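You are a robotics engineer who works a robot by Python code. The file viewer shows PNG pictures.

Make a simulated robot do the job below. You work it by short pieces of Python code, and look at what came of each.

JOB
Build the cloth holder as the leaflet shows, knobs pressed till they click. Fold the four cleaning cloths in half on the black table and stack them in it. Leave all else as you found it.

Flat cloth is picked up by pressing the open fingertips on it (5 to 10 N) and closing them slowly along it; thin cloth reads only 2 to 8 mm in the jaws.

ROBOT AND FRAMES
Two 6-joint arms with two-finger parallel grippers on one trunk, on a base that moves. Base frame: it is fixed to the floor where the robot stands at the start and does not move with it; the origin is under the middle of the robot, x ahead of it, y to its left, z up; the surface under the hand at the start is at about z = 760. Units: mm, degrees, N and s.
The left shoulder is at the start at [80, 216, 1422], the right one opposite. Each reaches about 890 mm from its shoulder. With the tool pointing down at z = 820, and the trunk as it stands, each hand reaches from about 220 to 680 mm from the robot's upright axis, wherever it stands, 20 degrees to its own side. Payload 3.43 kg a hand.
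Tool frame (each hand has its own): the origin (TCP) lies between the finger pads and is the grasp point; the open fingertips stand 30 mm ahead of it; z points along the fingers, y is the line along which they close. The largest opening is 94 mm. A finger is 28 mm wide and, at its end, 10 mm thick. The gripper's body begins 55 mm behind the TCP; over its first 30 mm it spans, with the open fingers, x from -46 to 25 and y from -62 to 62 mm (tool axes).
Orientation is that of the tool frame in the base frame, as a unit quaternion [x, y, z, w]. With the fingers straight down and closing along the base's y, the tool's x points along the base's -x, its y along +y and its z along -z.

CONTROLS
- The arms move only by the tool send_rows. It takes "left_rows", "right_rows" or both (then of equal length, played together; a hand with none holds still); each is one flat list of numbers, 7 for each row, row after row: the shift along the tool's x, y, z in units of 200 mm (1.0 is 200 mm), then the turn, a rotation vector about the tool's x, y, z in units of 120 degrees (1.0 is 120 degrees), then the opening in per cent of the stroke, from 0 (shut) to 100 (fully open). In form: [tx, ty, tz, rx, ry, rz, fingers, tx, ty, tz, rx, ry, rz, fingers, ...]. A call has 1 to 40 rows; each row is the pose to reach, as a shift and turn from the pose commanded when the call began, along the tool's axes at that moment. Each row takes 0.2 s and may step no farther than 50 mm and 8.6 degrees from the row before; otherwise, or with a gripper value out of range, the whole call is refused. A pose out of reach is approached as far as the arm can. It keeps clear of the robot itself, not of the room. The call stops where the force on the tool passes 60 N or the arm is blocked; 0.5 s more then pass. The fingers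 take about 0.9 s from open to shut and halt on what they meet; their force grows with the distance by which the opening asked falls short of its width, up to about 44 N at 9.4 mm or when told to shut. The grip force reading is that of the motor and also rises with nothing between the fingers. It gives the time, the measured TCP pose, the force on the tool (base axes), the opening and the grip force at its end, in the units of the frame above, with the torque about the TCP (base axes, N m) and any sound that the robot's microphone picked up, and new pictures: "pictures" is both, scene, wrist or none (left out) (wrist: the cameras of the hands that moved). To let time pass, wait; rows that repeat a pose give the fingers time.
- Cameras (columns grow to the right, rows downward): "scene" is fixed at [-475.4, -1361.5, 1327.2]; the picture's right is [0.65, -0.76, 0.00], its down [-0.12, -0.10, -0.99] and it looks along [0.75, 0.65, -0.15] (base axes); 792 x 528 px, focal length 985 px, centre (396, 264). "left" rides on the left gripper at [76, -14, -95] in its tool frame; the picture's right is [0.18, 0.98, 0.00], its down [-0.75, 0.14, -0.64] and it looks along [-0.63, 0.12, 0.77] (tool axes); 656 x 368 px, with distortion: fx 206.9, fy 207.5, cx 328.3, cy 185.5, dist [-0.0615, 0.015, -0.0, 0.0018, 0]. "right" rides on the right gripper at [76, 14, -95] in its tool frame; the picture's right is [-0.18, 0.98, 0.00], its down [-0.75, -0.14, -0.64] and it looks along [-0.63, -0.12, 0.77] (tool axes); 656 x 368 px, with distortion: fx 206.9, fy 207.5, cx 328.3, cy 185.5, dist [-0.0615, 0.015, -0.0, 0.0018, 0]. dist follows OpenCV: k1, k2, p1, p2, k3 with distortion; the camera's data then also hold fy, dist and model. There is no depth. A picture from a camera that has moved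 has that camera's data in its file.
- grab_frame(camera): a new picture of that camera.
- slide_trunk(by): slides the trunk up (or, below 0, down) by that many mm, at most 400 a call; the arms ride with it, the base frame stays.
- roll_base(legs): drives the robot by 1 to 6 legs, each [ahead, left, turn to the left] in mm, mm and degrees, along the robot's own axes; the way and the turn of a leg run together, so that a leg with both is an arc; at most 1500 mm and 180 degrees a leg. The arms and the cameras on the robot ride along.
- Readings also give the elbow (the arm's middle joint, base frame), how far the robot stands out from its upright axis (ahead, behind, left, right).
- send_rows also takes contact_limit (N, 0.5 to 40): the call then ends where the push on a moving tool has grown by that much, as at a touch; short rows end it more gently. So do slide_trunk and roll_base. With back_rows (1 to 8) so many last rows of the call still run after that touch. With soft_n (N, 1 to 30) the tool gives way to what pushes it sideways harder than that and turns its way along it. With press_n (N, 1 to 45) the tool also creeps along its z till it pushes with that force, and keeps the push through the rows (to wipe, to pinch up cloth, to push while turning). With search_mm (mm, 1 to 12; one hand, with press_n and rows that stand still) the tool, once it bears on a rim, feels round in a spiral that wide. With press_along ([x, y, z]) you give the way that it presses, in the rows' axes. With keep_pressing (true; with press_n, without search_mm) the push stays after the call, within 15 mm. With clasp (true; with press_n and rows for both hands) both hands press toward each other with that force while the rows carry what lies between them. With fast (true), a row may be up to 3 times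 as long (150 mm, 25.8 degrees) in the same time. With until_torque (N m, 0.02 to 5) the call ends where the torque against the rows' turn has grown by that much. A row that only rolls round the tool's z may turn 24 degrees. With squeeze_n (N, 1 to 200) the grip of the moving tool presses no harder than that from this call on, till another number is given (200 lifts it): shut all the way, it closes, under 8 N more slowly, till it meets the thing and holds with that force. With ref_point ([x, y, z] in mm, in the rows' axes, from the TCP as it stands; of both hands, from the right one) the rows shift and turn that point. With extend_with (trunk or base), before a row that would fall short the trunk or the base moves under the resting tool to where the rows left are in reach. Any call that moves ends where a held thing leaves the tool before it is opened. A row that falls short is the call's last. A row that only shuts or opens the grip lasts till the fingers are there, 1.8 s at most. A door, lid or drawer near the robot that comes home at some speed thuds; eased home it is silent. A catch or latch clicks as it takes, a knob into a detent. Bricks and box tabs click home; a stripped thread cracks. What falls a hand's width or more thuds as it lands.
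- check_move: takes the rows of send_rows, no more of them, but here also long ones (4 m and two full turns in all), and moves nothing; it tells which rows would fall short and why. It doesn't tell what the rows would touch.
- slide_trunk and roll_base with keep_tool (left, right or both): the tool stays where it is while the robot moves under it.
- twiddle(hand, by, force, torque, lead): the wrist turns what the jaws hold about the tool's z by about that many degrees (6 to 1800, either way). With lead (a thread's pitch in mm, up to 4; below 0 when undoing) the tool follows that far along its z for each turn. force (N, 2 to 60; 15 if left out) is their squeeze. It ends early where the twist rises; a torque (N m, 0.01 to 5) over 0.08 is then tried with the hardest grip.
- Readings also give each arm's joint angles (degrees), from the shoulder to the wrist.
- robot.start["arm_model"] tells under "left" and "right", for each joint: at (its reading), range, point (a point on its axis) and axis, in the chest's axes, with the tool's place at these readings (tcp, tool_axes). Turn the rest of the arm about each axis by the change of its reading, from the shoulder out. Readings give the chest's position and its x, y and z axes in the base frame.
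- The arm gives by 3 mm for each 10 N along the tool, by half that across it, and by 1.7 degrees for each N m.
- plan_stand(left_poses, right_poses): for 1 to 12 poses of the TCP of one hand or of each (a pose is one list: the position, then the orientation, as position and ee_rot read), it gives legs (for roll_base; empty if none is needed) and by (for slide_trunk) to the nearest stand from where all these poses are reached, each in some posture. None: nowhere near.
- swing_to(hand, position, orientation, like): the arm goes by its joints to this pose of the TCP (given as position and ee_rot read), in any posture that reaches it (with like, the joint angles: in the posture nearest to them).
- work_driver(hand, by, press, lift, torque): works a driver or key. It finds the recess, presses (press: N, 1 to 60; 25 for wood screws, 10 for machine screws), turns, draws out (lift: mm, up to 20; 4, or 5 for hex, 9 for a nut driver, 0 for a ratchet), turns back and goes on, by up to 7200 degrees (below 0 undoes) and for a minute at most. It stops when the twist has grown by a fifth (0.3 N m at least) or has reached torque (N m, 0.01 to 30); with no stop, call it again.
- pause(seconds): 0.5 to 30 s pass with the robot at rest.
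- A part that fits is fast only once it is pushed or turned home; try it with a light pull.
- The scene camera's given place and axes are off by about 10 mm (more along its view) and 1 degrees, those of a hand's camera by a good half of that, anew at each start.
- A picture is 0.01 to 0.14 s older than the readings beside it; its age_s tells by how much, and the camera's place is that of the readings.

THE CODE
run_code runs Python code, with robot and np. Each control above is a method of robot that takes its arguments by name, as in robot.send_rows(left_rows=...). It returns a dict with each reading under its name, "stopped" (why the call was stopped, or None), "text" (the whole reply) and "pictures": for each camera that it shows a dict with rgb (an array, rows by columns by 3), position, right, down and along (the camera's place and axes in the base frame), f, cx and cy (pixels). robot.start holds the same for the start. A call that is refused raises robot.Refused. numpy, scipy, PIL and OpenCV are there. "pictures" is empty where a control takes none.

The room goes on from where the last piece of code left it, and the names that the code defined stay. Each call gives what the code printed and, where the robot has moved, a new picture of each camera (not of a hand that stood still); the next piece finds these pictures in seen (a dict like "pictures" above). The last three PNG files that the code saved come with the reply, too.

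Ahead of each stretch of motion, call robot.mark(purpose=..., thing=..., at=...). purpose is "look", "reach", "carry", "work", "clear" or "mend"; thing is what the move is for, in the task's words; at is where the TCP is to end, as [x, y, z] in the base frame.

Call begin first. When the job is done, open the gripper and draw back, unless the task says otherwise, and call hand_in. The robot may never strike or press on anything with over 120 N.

Request:
begin()

```text
The code runs in /workdir/runs/start0.
time_s: 0.0
left_position: [460.8, 6.2, 976.1]
left_ee_rot: [0.0, 1.0, 0.0, 0.0]
left_ft_force: [0.0, 0.0, 0.0]
left_moment: [0.0, 0.0, 0.0]
left_width: 94.1
left_grasp_force: 0.0
left_joint angles: [-28.8, 15.2, 0.0, 99.6, 0.0, -114.9, 28.8]
left_elbow: [195.0, 153.0, 1082.0]
right_position: [397.5, -402.8, 951.8]
right_ee_rot: [-0.001, 1.0, -0.001, 0.001]
right_ft_force: [0.0, 0.0, 0.0]
right_moment: [0.0, 0.0, 0.0]
right_width: 94.1
right_grasp_force: 0.1
right_joint angles: [30.5, 4.0, 0.0, 109.8, -0.1, -113.7, -30.6]
right_elbow: [134.0, -247.0, 1063.0]
trunk travel left (down, up): [-753.0, 87.0]
robot x, y, heading: [1.0, -0.9, 0.2]
stands out: [510.0, 330.0, 310.0, 460.0]
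chest position: [0.3, -0.1, 1421.4]
chest axes: [[1.0, 0.0, -0.0002], [0.0, 1.0, 0.0001], [0.0002, -0.0001, 1.0]]
at 0 s; pictures: scene, right, left
```

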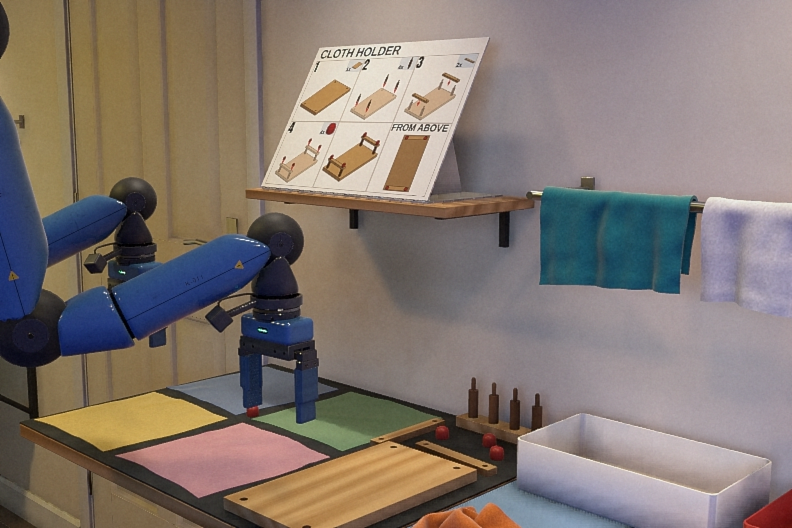

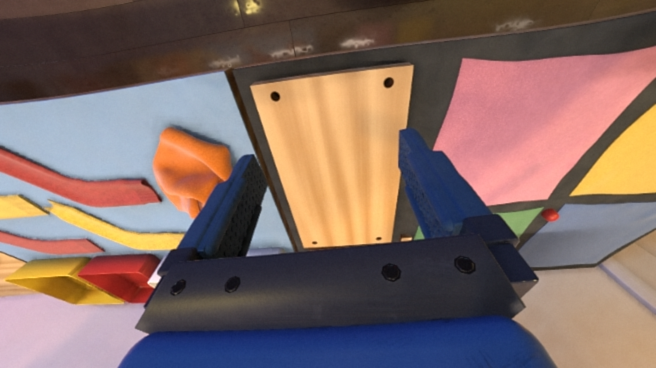

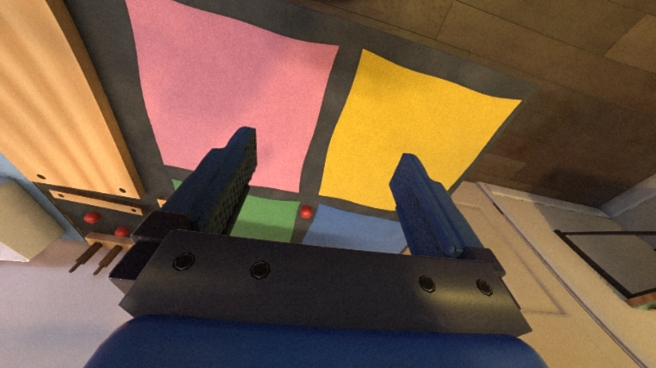

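```python
from PIL import Image
import cv2, json
print(robot.start.keys())
for k,v in robot.start['pictures'].items():
    print(k,{a:b for a,b in v.items() if a!='rgb'})
print(json.dumps(robot.start['arm_model'],default=str))
s=robot.start['pictures']['scene']['rgb']
Image.fromarray(s[25:215,250:500]).resize((1500,1140),Image.LANCZOS).save('a.png')
Image.fromarray(s[340:528,200:560]).resize((1800,940),Image.LANCZOS).save('b.png')
```

```text
dict_keys(['stopped', 'text', 'time_s', 'left_position', 'left_ee_rot', 'left_ft_force', 'left_moment', 'left_width', 'left_grasp_force', 'left_joint angles', 'left_elbow', 'right_position', 'right_ee_rot', 'right_ft_force', 'right_moment', 'right_width', 'right_grasp_force', 'right_joint angles', 'right_elbow', 'trunk travel left (down, up)', 'robot x, y, heading', 'stands out', 'chest position', 'chest axes', 'pictures', 'arm_model'])
scene {'position': array([ -475.4, -1361.5,  1327.2]), 'right': array([ 0.6531, -0.7573,  0.    ]), 'down': array([-0.1156, -0.0997, -0.9883]), 'along': array([ 0.7484,  0.6454, -0.1527]), 'f': 985.3, 'cx': 396.0, 'cy': 264.0, 'age_s': 0.031}
right {'position': array([ 322.2, -388.7, 1046.3]), 'right': array([ 0.1817,  0.9833, -0.0029]), 'down': array([ 0.7524, -0.1371,  0.6444]), 'along': array([ 0.6332, -0.1192, -0.7648]), 'f': 206.9, 'cx': 328.3, 'cy': 185.5, 'fy': 207.5, 'dist': array([-0.0615,  0.015 , -0.    ,  0.0018,  0.    ]), 'model': 'radial', 'age_s': 0.025}
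left {'position': array([ 385.3,   -7.6, 1070.6]), 'right': array([-0.1855,  0.9826, -0.0011]), 'down': array([0.7533, 0.1429, 0.642 ]), 'along': array([ 0.6311,  0.1182, -0.7666]), 'f': 206.9, 'cx': 328.3, 'cy': 185.5, 'fy': 207.5, 'dist': array([-0.0615,  0.015 , -0.    ,  0.0018,  0.    ]), 'model': 'radial', 'age_s': 0.023}
{"left": {"at": [-28.81, 15.21, 0.0, 99.63, 0.0, -114.86, 28.81], "range": [[-107.0, 107.0], [-66.0, 124.0], [0.0, 0.0], [2.0, 147.0], [-164.0, 164.0], [-115.0, 115.0], [-172.0, 172.0]], "point": [[79.7, 215.7, 102.1], [79.7, 215.7, 0.2], [104.7, 202.0, -104.7], [194.4, 152.7, -339.8], [288.8, 100.8, -330.7], [460.5, 6.3, -240.0], [460.5, 6.3, -310.0]], "axis": [[-0.0002, 0.0001, 1.0], [-0.4819, -0.8762, 0.0], [0.0, 0.0, 0.0], [-0.4819, -0.8762, 0.0], [-0.7951, 0.4373, -0.4202], [-0.4819, -0.8762, 0.0], [0.0002, -0.0001, 1.0]], "slides": [false, false, false, false, false, false, false], "tcp": [460.5, 6.3, -445.0], "tool_axes": [[-1.0, 0.0001, 0.0002], [0.0001, 1.0, 0.0001], [-0.0002, 0.0001, -1.0]]}, "right": {"at": [30.48, 4.04, 0.0, 109.79, -0.07, -113.68, -30.58], "range": [[-107.0, 107.0], [-66.0, 124.0], [0.0, 0.0], [2.0, 147.0], [-164.0, 164.0], [-115.0, 115.0], [-172.0, 172.0]], "point": [[79.7, -215.5, 102.1], [79.7, -215.5, 0.2], [86.3, -219.4, -108.2], [133.6, -247.2, -358.7], [226.6, -302.0, -351.5], [396.8, -402.2, -264.2], [396.9, -402.3, -334.2]], "axis": [[0.0002, -0.0001, -1.0], [-0.5073, -0.8618, 0.0], [0.0, 0.0, 0.0], [-0.5073, -0.8618, 0.0], [0.7883, -0.464, 0.4041], [-0.5077, -0.8615, 0.0011], [0.0018, -0.0023, -1.0]], "slides": [false, false, false, false, false, false, false], "tcp": [397.2, -402.6, -469.2], "tool_axes": [[-1.0, -0.0012, -0.0018], [-0.0011, 1.0, -0.0023], [0.0018, -0.0023, -1.0]]}}
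at 0 s; pictures: a.png, b.png
```

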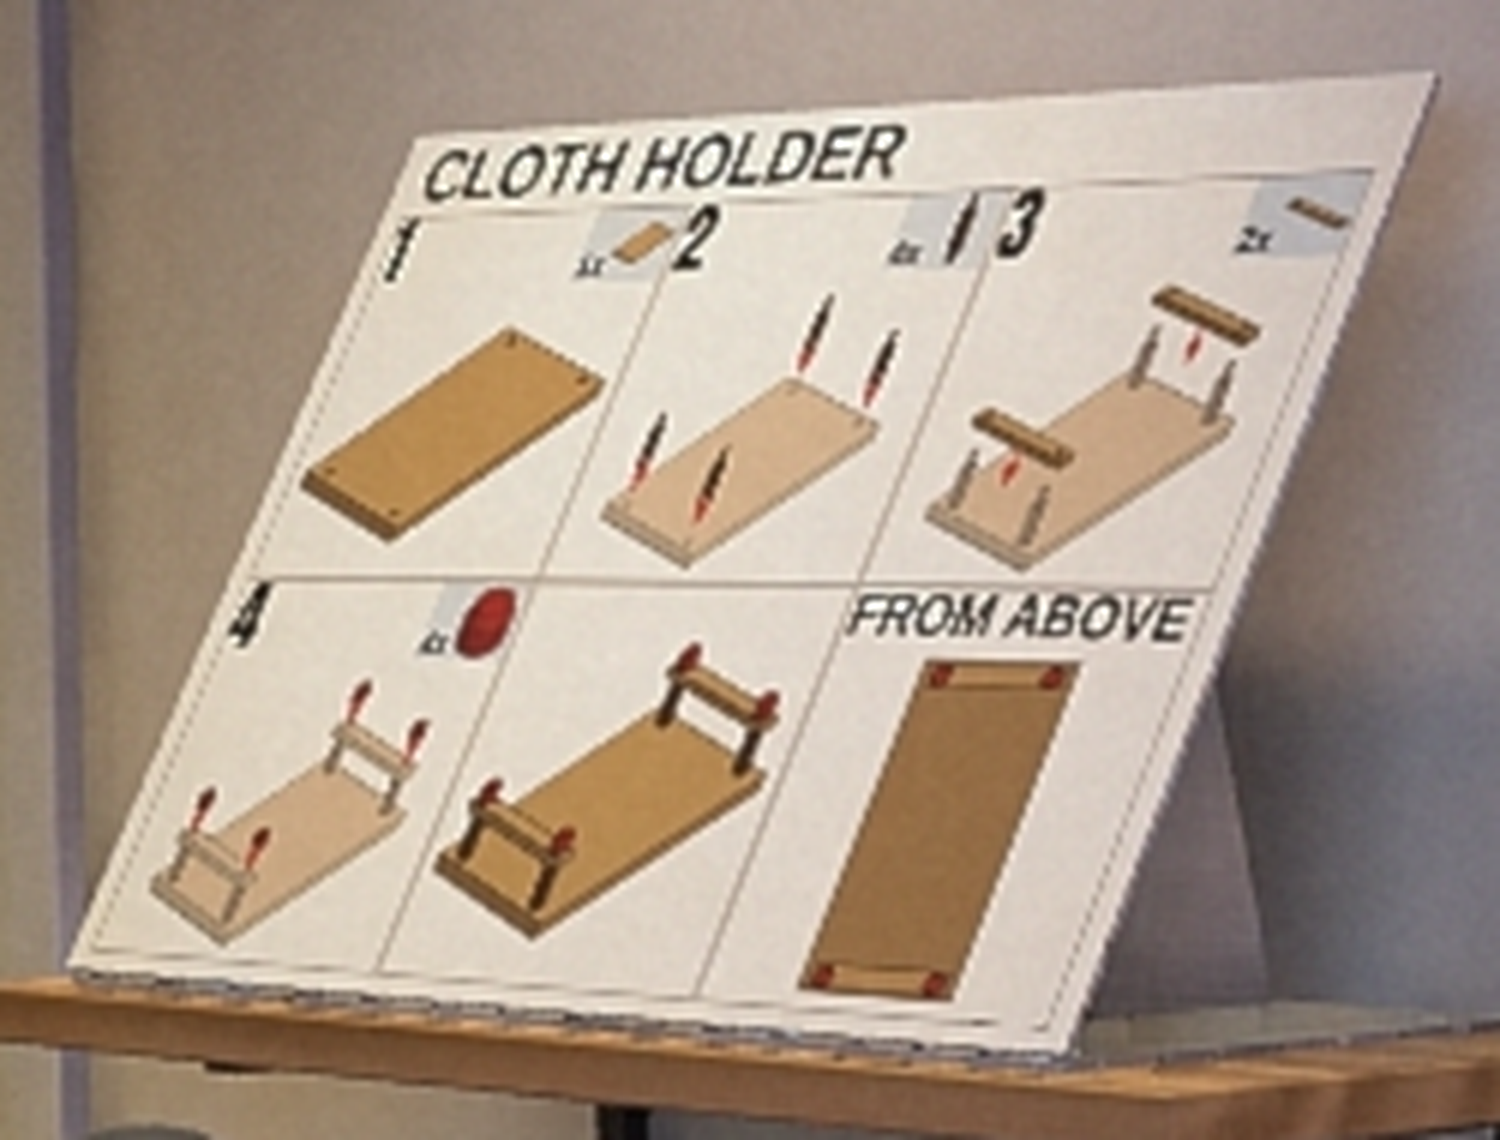

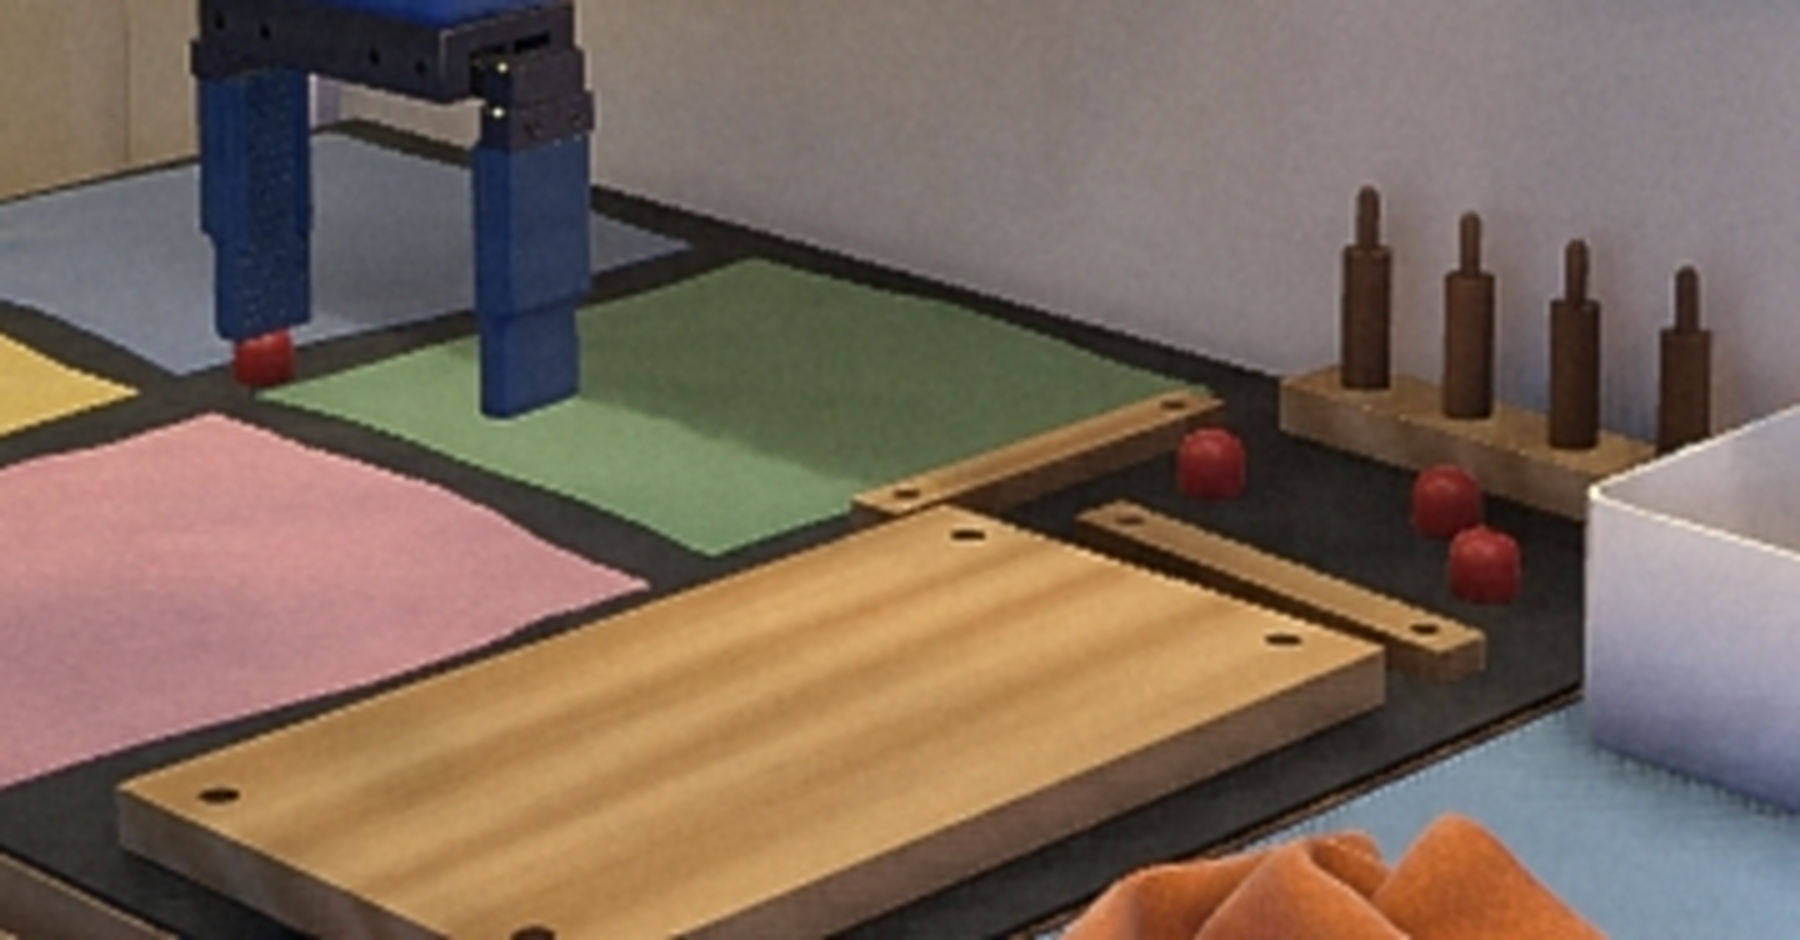

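```python
from scipy.spatial.transform import Rotation as Rot
from PIL import ImageDraw
def Rc(p): return np.array([p['right'],p['down'],p['along']],float)
def Kof(p): return np.array([[p['f'],0,p['cx']],[0,p.get('fy',p['f']),p['cy']],[0,0,1.]])
def proj(p,X):
    X=np.asarray(X,float); c=(X-p['position'])@Rc(p).T
    x=c[...,0]/c[...,2]; y=c[...,1]/c[...,2]
    if 'dist' in p:
        k1,k2,p1,p2,k3=p['dist']; r2=x*x+y*y; q=1+k1*r2+k2*r2*r2+k3*r2**3
        x,y=x*q+2*p1*x*y+p2*(r2+2*x*x), y*q+p1*(r2+2*y*y)+2*p2*x*y
    u=p['f']*x+p['cx']; v=p.get('fy',p['f'])*y+p['cy']
    u=np.where(c[...,2]>1,u,-1e4)
    return np.stack([u,v],-1)
def ray(p,uv):
    uv=np.array(uv,float).reshape(-1,1,2)
    n=cv2.undistortPointsIter(uv,Kof(p),np.array(p.get('dist',np.zeros(5)),float),None,None,(3,100,1e-10)).reshape(-1,2)
    d=np.c_[n,np.ones(len(n))]@Rc(p)
    return d/np.linalg.norm(d,axis=1)[:,None]
def onz(p,uv,z):
    d=ray(p,uv); t=(z-p['position'][2])/d[:,2]
    return p['position']+d*t[:,None]
def ortho(p,z,x0,x1,y0,y1,s=1.0,grid=50):
    # up = +x, left = +y
    xs=x1-(np.arange(int((x1-x0)*s))+.5)/s; ys=y1-(np.arange(int((y1-y0)*s))+.5)/s
    X,Y=np.meshgrid(xs,ys,indexing='ij'); P=np.stack([X,Y,np.full_like(X,z)],-1)
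    uv=proj(p,P).astype(np.float32)
    im=cv2.remap(p['rgb'],uv[...,0],uv[...,1],cv2.INTER_CUBIC)
    im=Image.fromarray(im); d=ImageDraw.Draw(im,'RGBA')
    if grid:
        for x in np.arange(np.ceil(x0/grid)*grid,x1,grid):
            d.line([(0,(x1-x)*s),(im.size[0],(x1-x)*s)],fill=(255,255,255,70)); d.text((2,(x1-x)*s),str(int(x)),fill=(0,255,255))
        for y in np.arange(np.ceil(y0/grid)*grid,y1,grid):
            d.line([((y1-y)*s,0),((y1-y)*s,im.size[1])],fill=(255,255,255,70)); d.text(((y1-y)*s+2,2),str(int(y)),fill=(0,255,255))
    return im
def crop(p,u0,v0,u1,v1,s=6,gam=1.0,grid=10):
    a=p['rgb'][v0:v1,u0:u1]
    if gam!=1: a=(255*(a/255.)**gam).astype(np.uint8)
    im=Image.fromarray(a).resize(((u1-u0)*s,(v1-v0)*s),Image.BICUBIC); d=ImageDraw.Draw(im,'RGBA')
    if grid:
        for u in range(-(-u0//grid)*grid,u1,grid):
            x=(u-u0+.5)*s; d.line([(x,0),(x,8)],fill=(0,255,255)); d.text((x+2,8),str(u),fill=(0,255,255))
        for v in range(-(-v0//grid)*grid,v1,grid):
            y=(v-v0+.5)*s; d.line([(0,y),(8,y)],fill=(0,255,255)); d.text((10,y-5),str(v),fill=(0,255,255))
    return im
def grab(cam,n=4):
    ps=[robot.grab_frame(camera=cam)['pictures'][cam] for i in range(n)]
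    p=dict(ps[-1]); p['rgb']=np.mean([q['rgb'] for q in ps],0).round().astype(np.uint8); return p
S0=grab('scene',6); L0=grab('left',6); R0=grab('right',6)
ortho(S0,760,200,1000,-700,500,1.2).save('a.png')
ortho(L0,760,200,1000,-700,500,1.2).save('b.png')
ortho(R0,760,200,1000,-700,500,1.2).save('c.png')
```

```text
at 0 s; pictures: a.png, b.png, c.png
```

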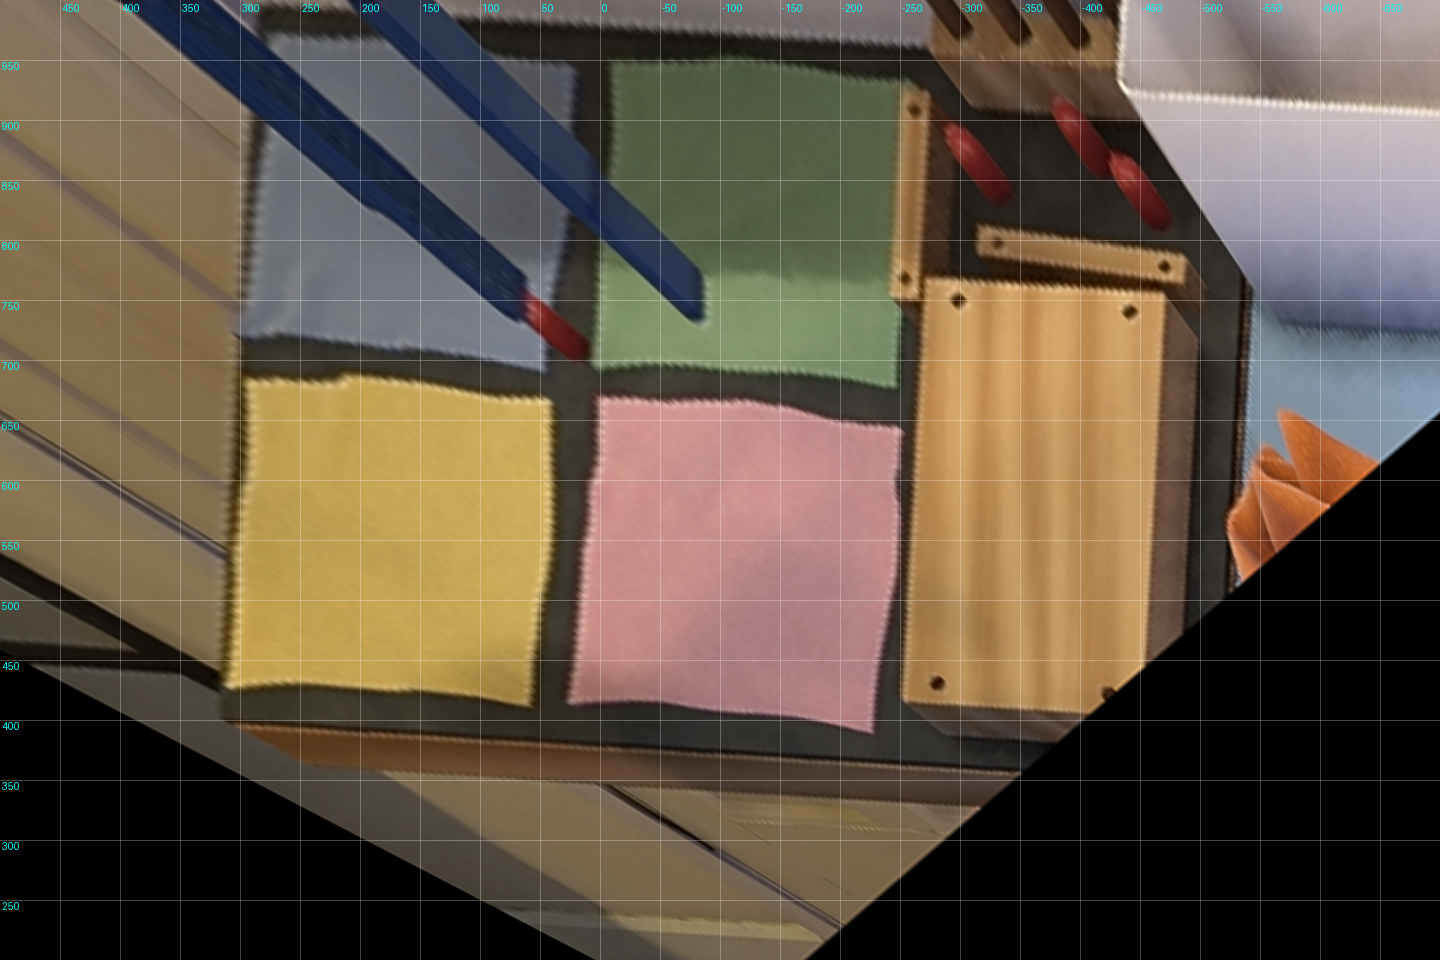

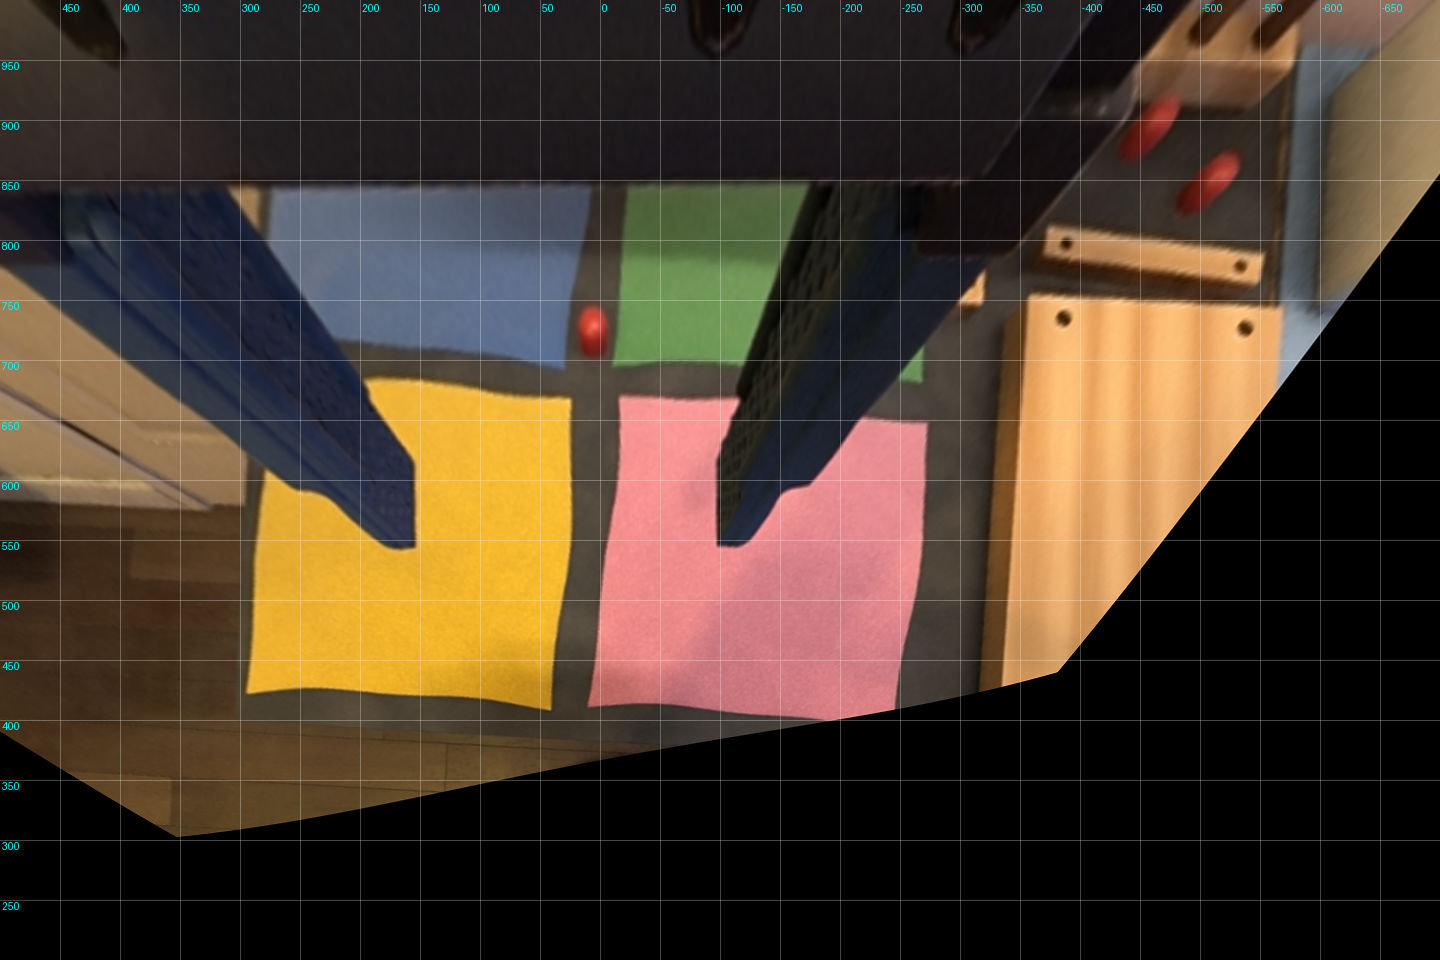

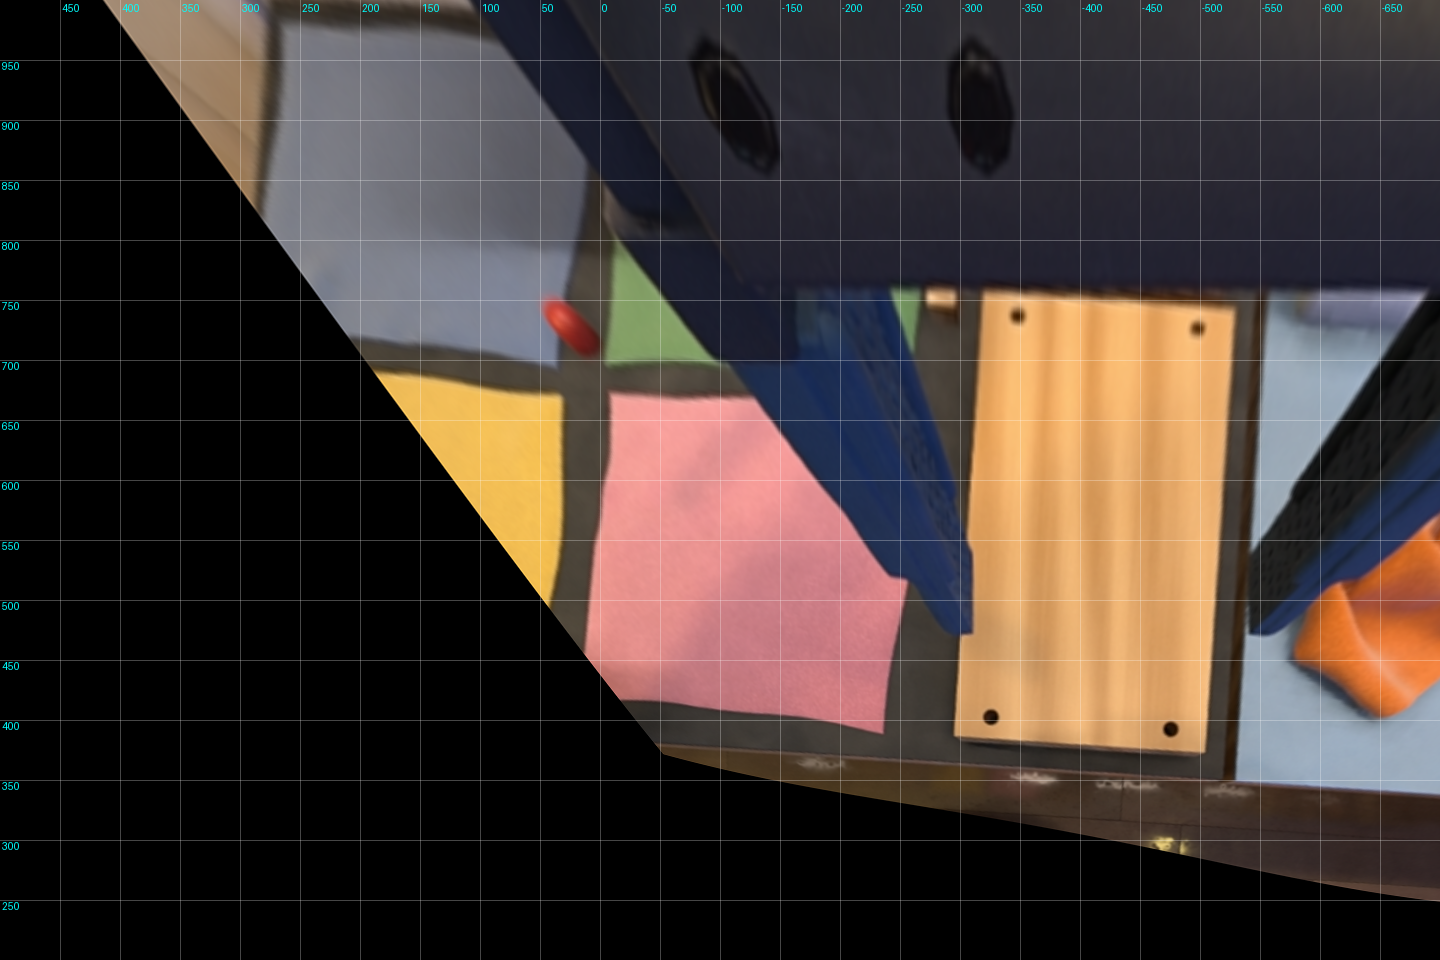

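```python
crop(S0,360,365,560,495,8,0.8).save('a.png')
crop(R0,220,50,450,260,5,0.7).save('b.png')
crop(L0,20,110,280,290,6,0.7).save('c.png')
def onplane(p,uv,n,c):
    d=ray(p,uv); n=np.array(n,float); t=(c-p['position']@n)/(d@n); return p['position']+d*t[:,None]
print(onz(S0,[(271,366),(340,382),(456,414)],760))
print(onplane(S0,[(533,200),(533,208),(504,247),(354,228),(588,180)],[1,-0.06,0],975))
for z in (1080,1100,1120,1140): print(z,onz(S0,[(246,190),(442,209),(533,200)],z).round())
```

```text
[[ 978.30096846  264.74778417  760.        ]
 [ 984.00749262   54.10025771  760.        ]
 [ 966.32428795 -268.64968303  760.        ]]
[[ 948.45817653 -442.36372446 1178.3680344 ]
 [ 948.43678157 -442.72030721 1164.69641902]
 [ 952.08966407 -381.83893223 1091.62727253]
 [ 975.12268399    2.04473309 1093.86572994]
 [ 941.93474742 -551.08754294 1217.65051546]]
1080 [[1596. 1058. 1080.]
 [1515.  199. 1080.]
 [1890.  165. 1080.]]
1100 [[1429.  863. 1100.]
 [1354.   73. 1100.]
 [1698.   42. 1100.]]
1120 [[1261.  667. 1120.]
 [1193.  -54. 1120.]
 [1507.  -82. 1120.]]
1140 [[1093.  471. 1140.]
 [1032. -180. 1140.]
 [1316. -205. 1140.]]
at 0 s; pictures: a.png, b.png, c.png
```

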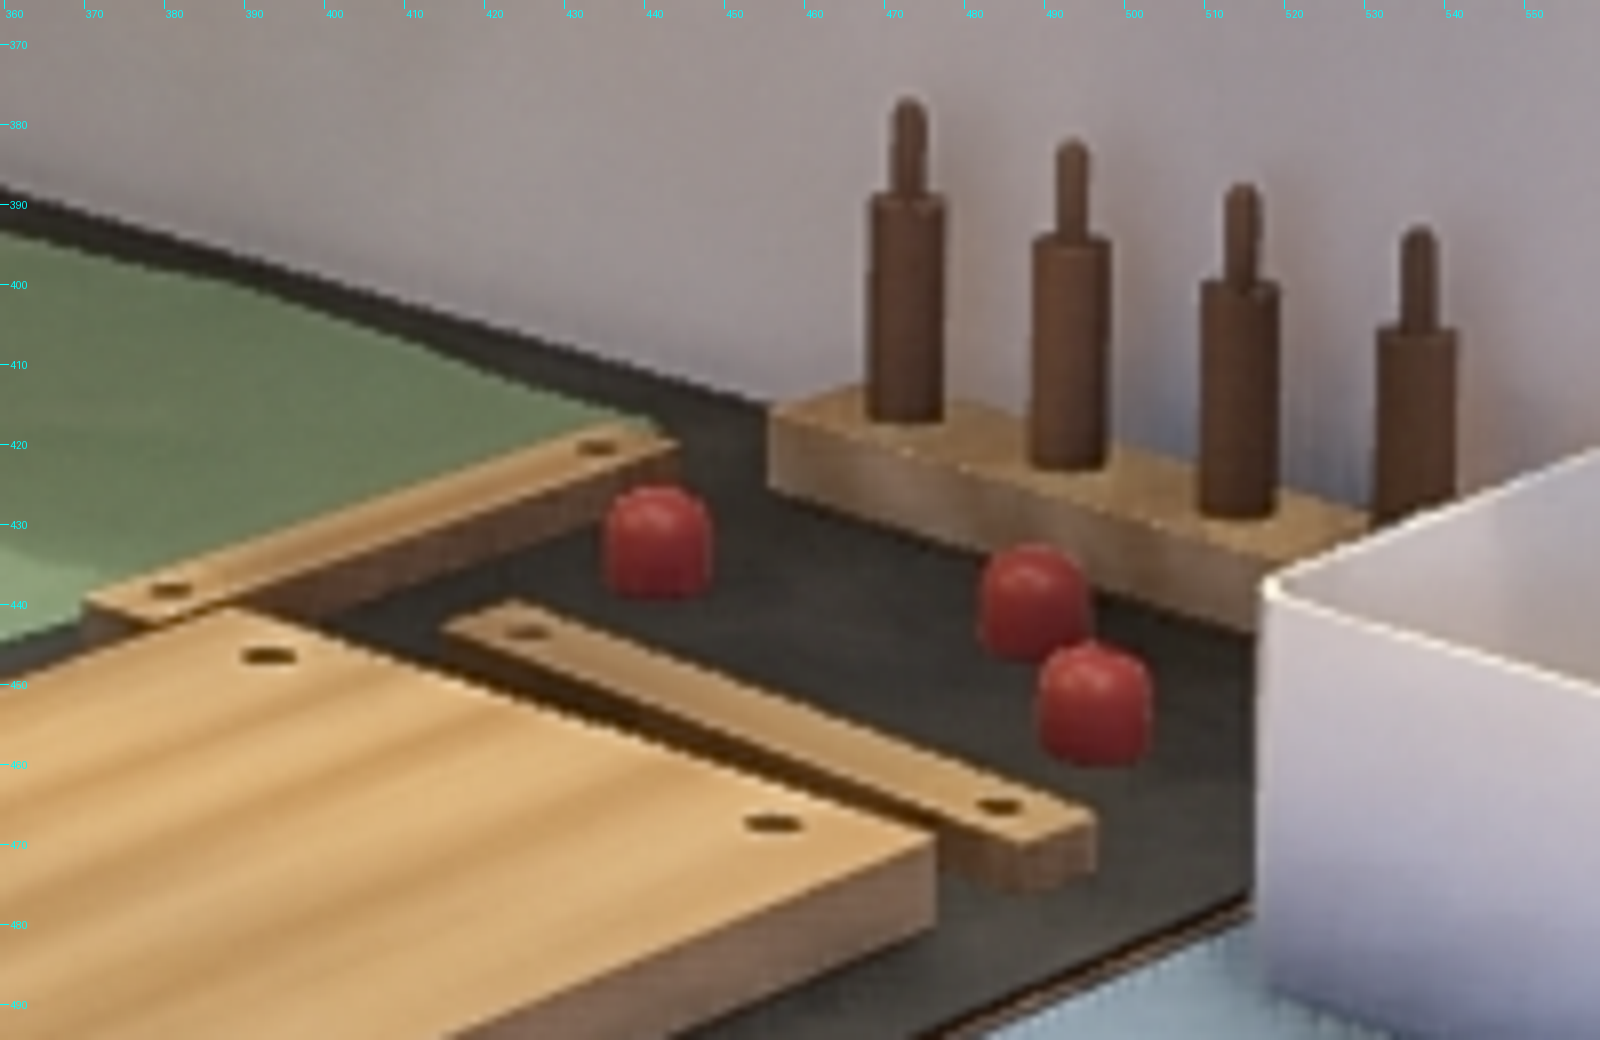

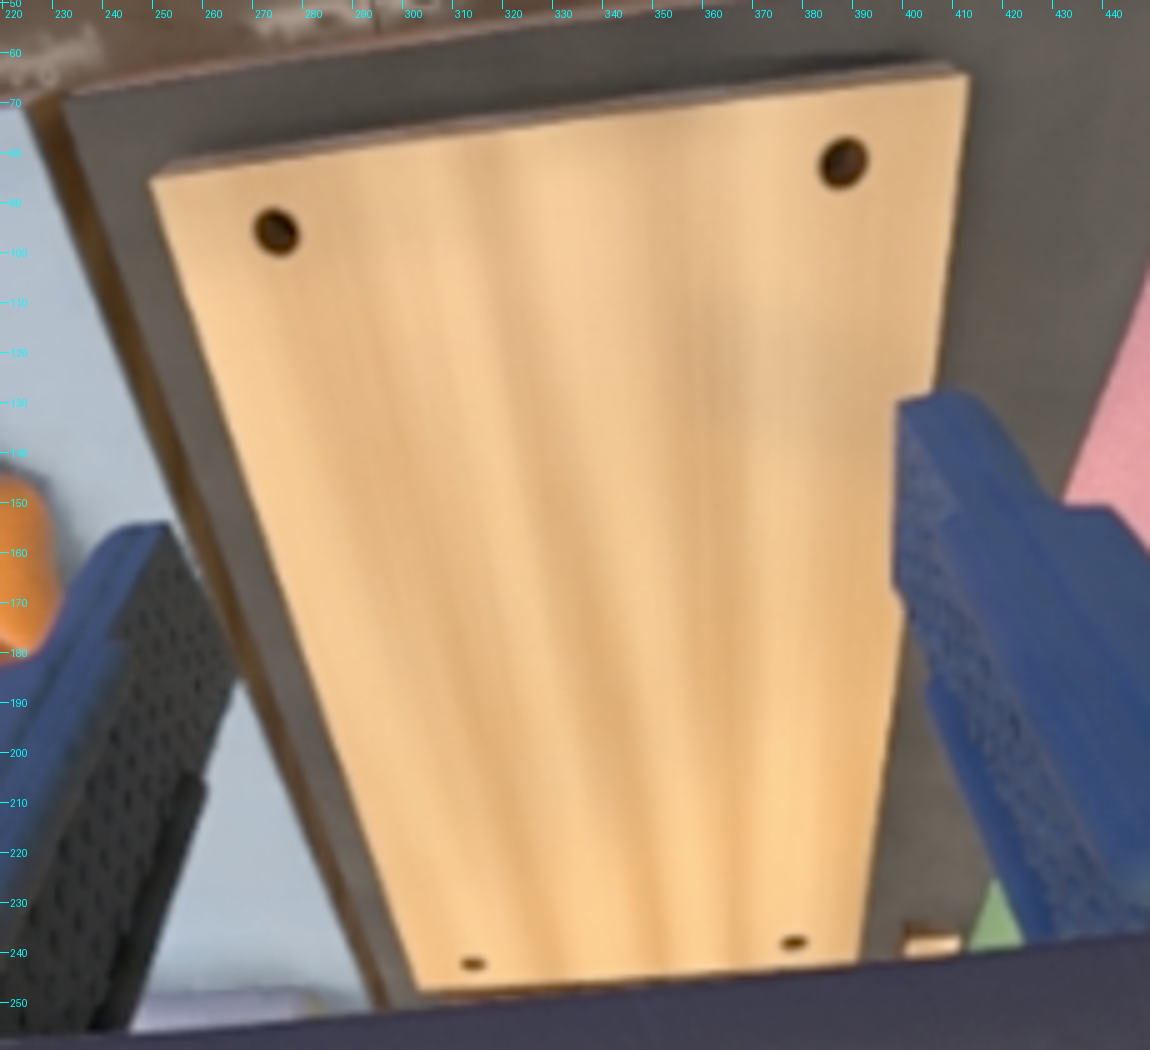

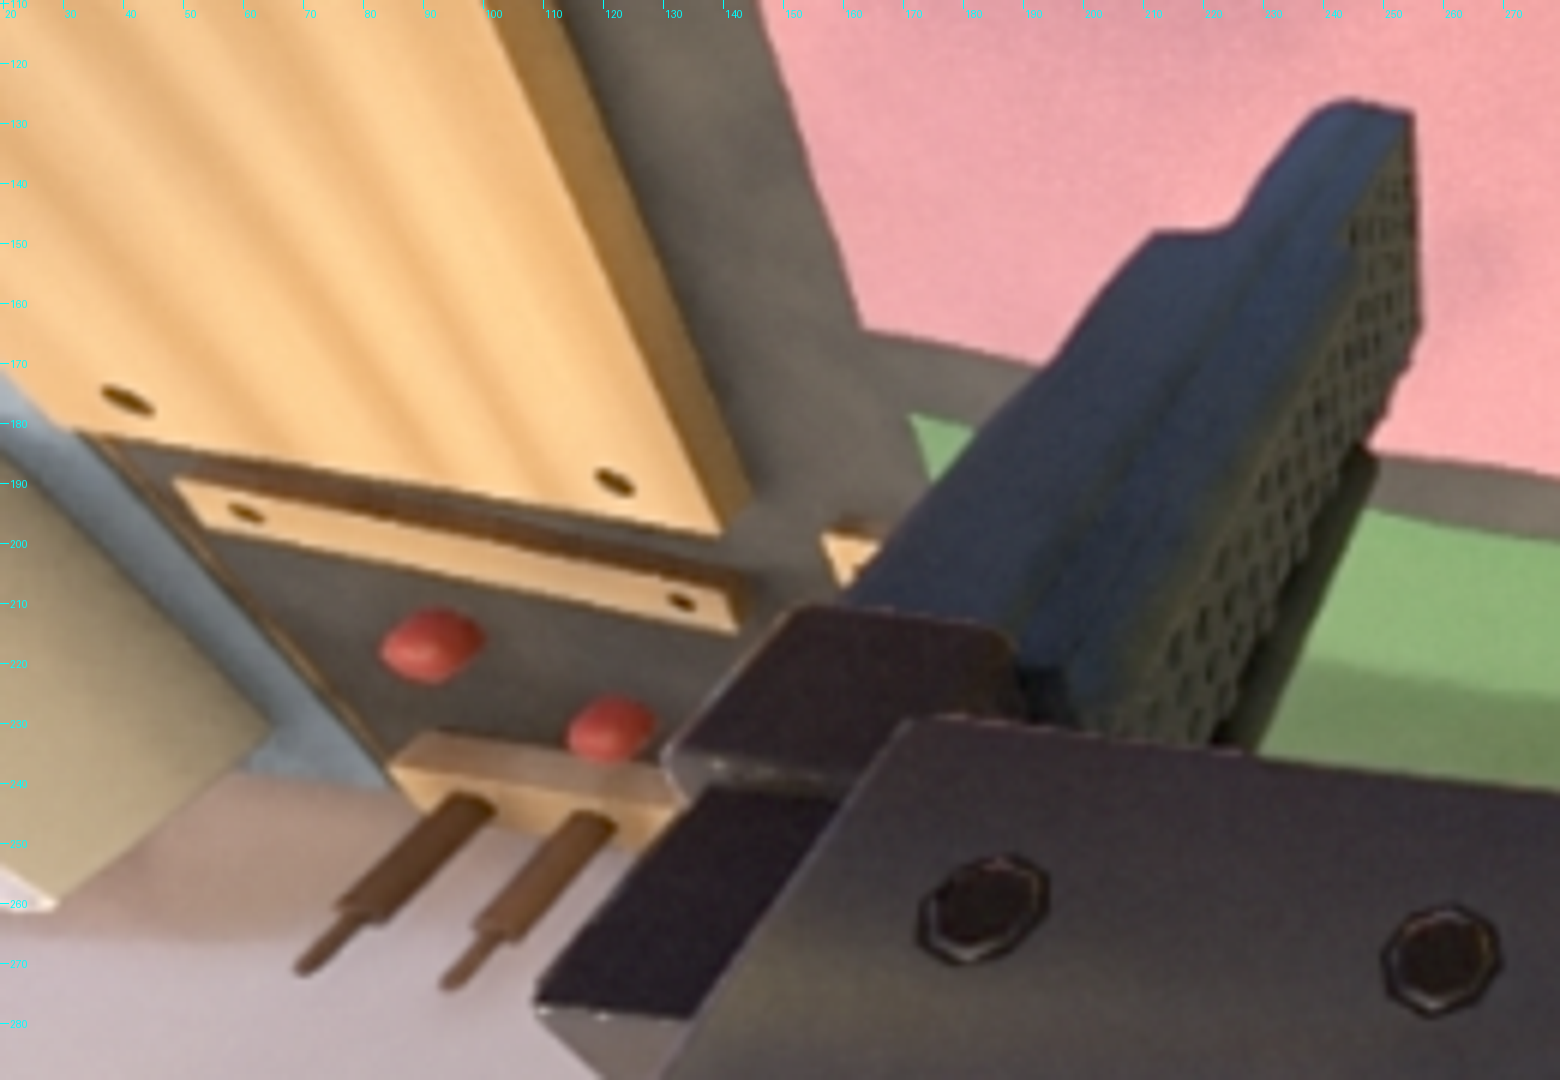

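```python
st=robot.start
def pose(r,h): return np.array(r[h+'_position'],float), Rot.from_quat(r[h+'_ee_rot']).as_matrix()
for h,P in (('left',L0),('right',R0)):
    t,R=pose(st,h)
    pts=np.array([[x,y,30] for y in(-47,47) for x in (14,-14)])
    print(h,proj(P,t+pts@R.T).round(1).tolist(), 'scene',proj(S0,t+pts@R.T).round(1).tolist())
    print((P['position']-t)@R, (Rc(P)@R).round(4))
crop(S0,20,360,340,510,5,0.8).save('a.png')
crop(L0,280,30,540,230,6,0.7).save('b.png')
crop(R0,420,40,656,280,5,0.7).save('c.png')
```

```text
left [[259.6, 125.2], [260.3, 161.5], [398.7, 149.2], [384.4, 180.5]] scene [[151.1, 349.2], [165.4, 346.1], [117.8, 340.5], [132.0, 337.6]]
[ 75.5 -13.8 -94.5] [[ 0.1855  0.9826  0.0011]
 [-0.7533  0.1429 -0.642 ]
 [-0.6311  0.1182  0.7666]]
right [[257.9, 148.4], [272.1, 179.7], [397.2, 124.5], [396.3, 160.9]] scene [[297.5, 424.3], [312.7, 419.3], [250.0, 410.5], [265.3, 405.9]]
[ 75.08266025  14.06120412 -94.67854386] [[-0.1837  0.9829  0.0013]
 [-0.7534 -0.1399 -0.6426]
 [-0.6314 -0.1189  0.7663]]
at 0 s; pictures: a.png, b.png, c.png
```

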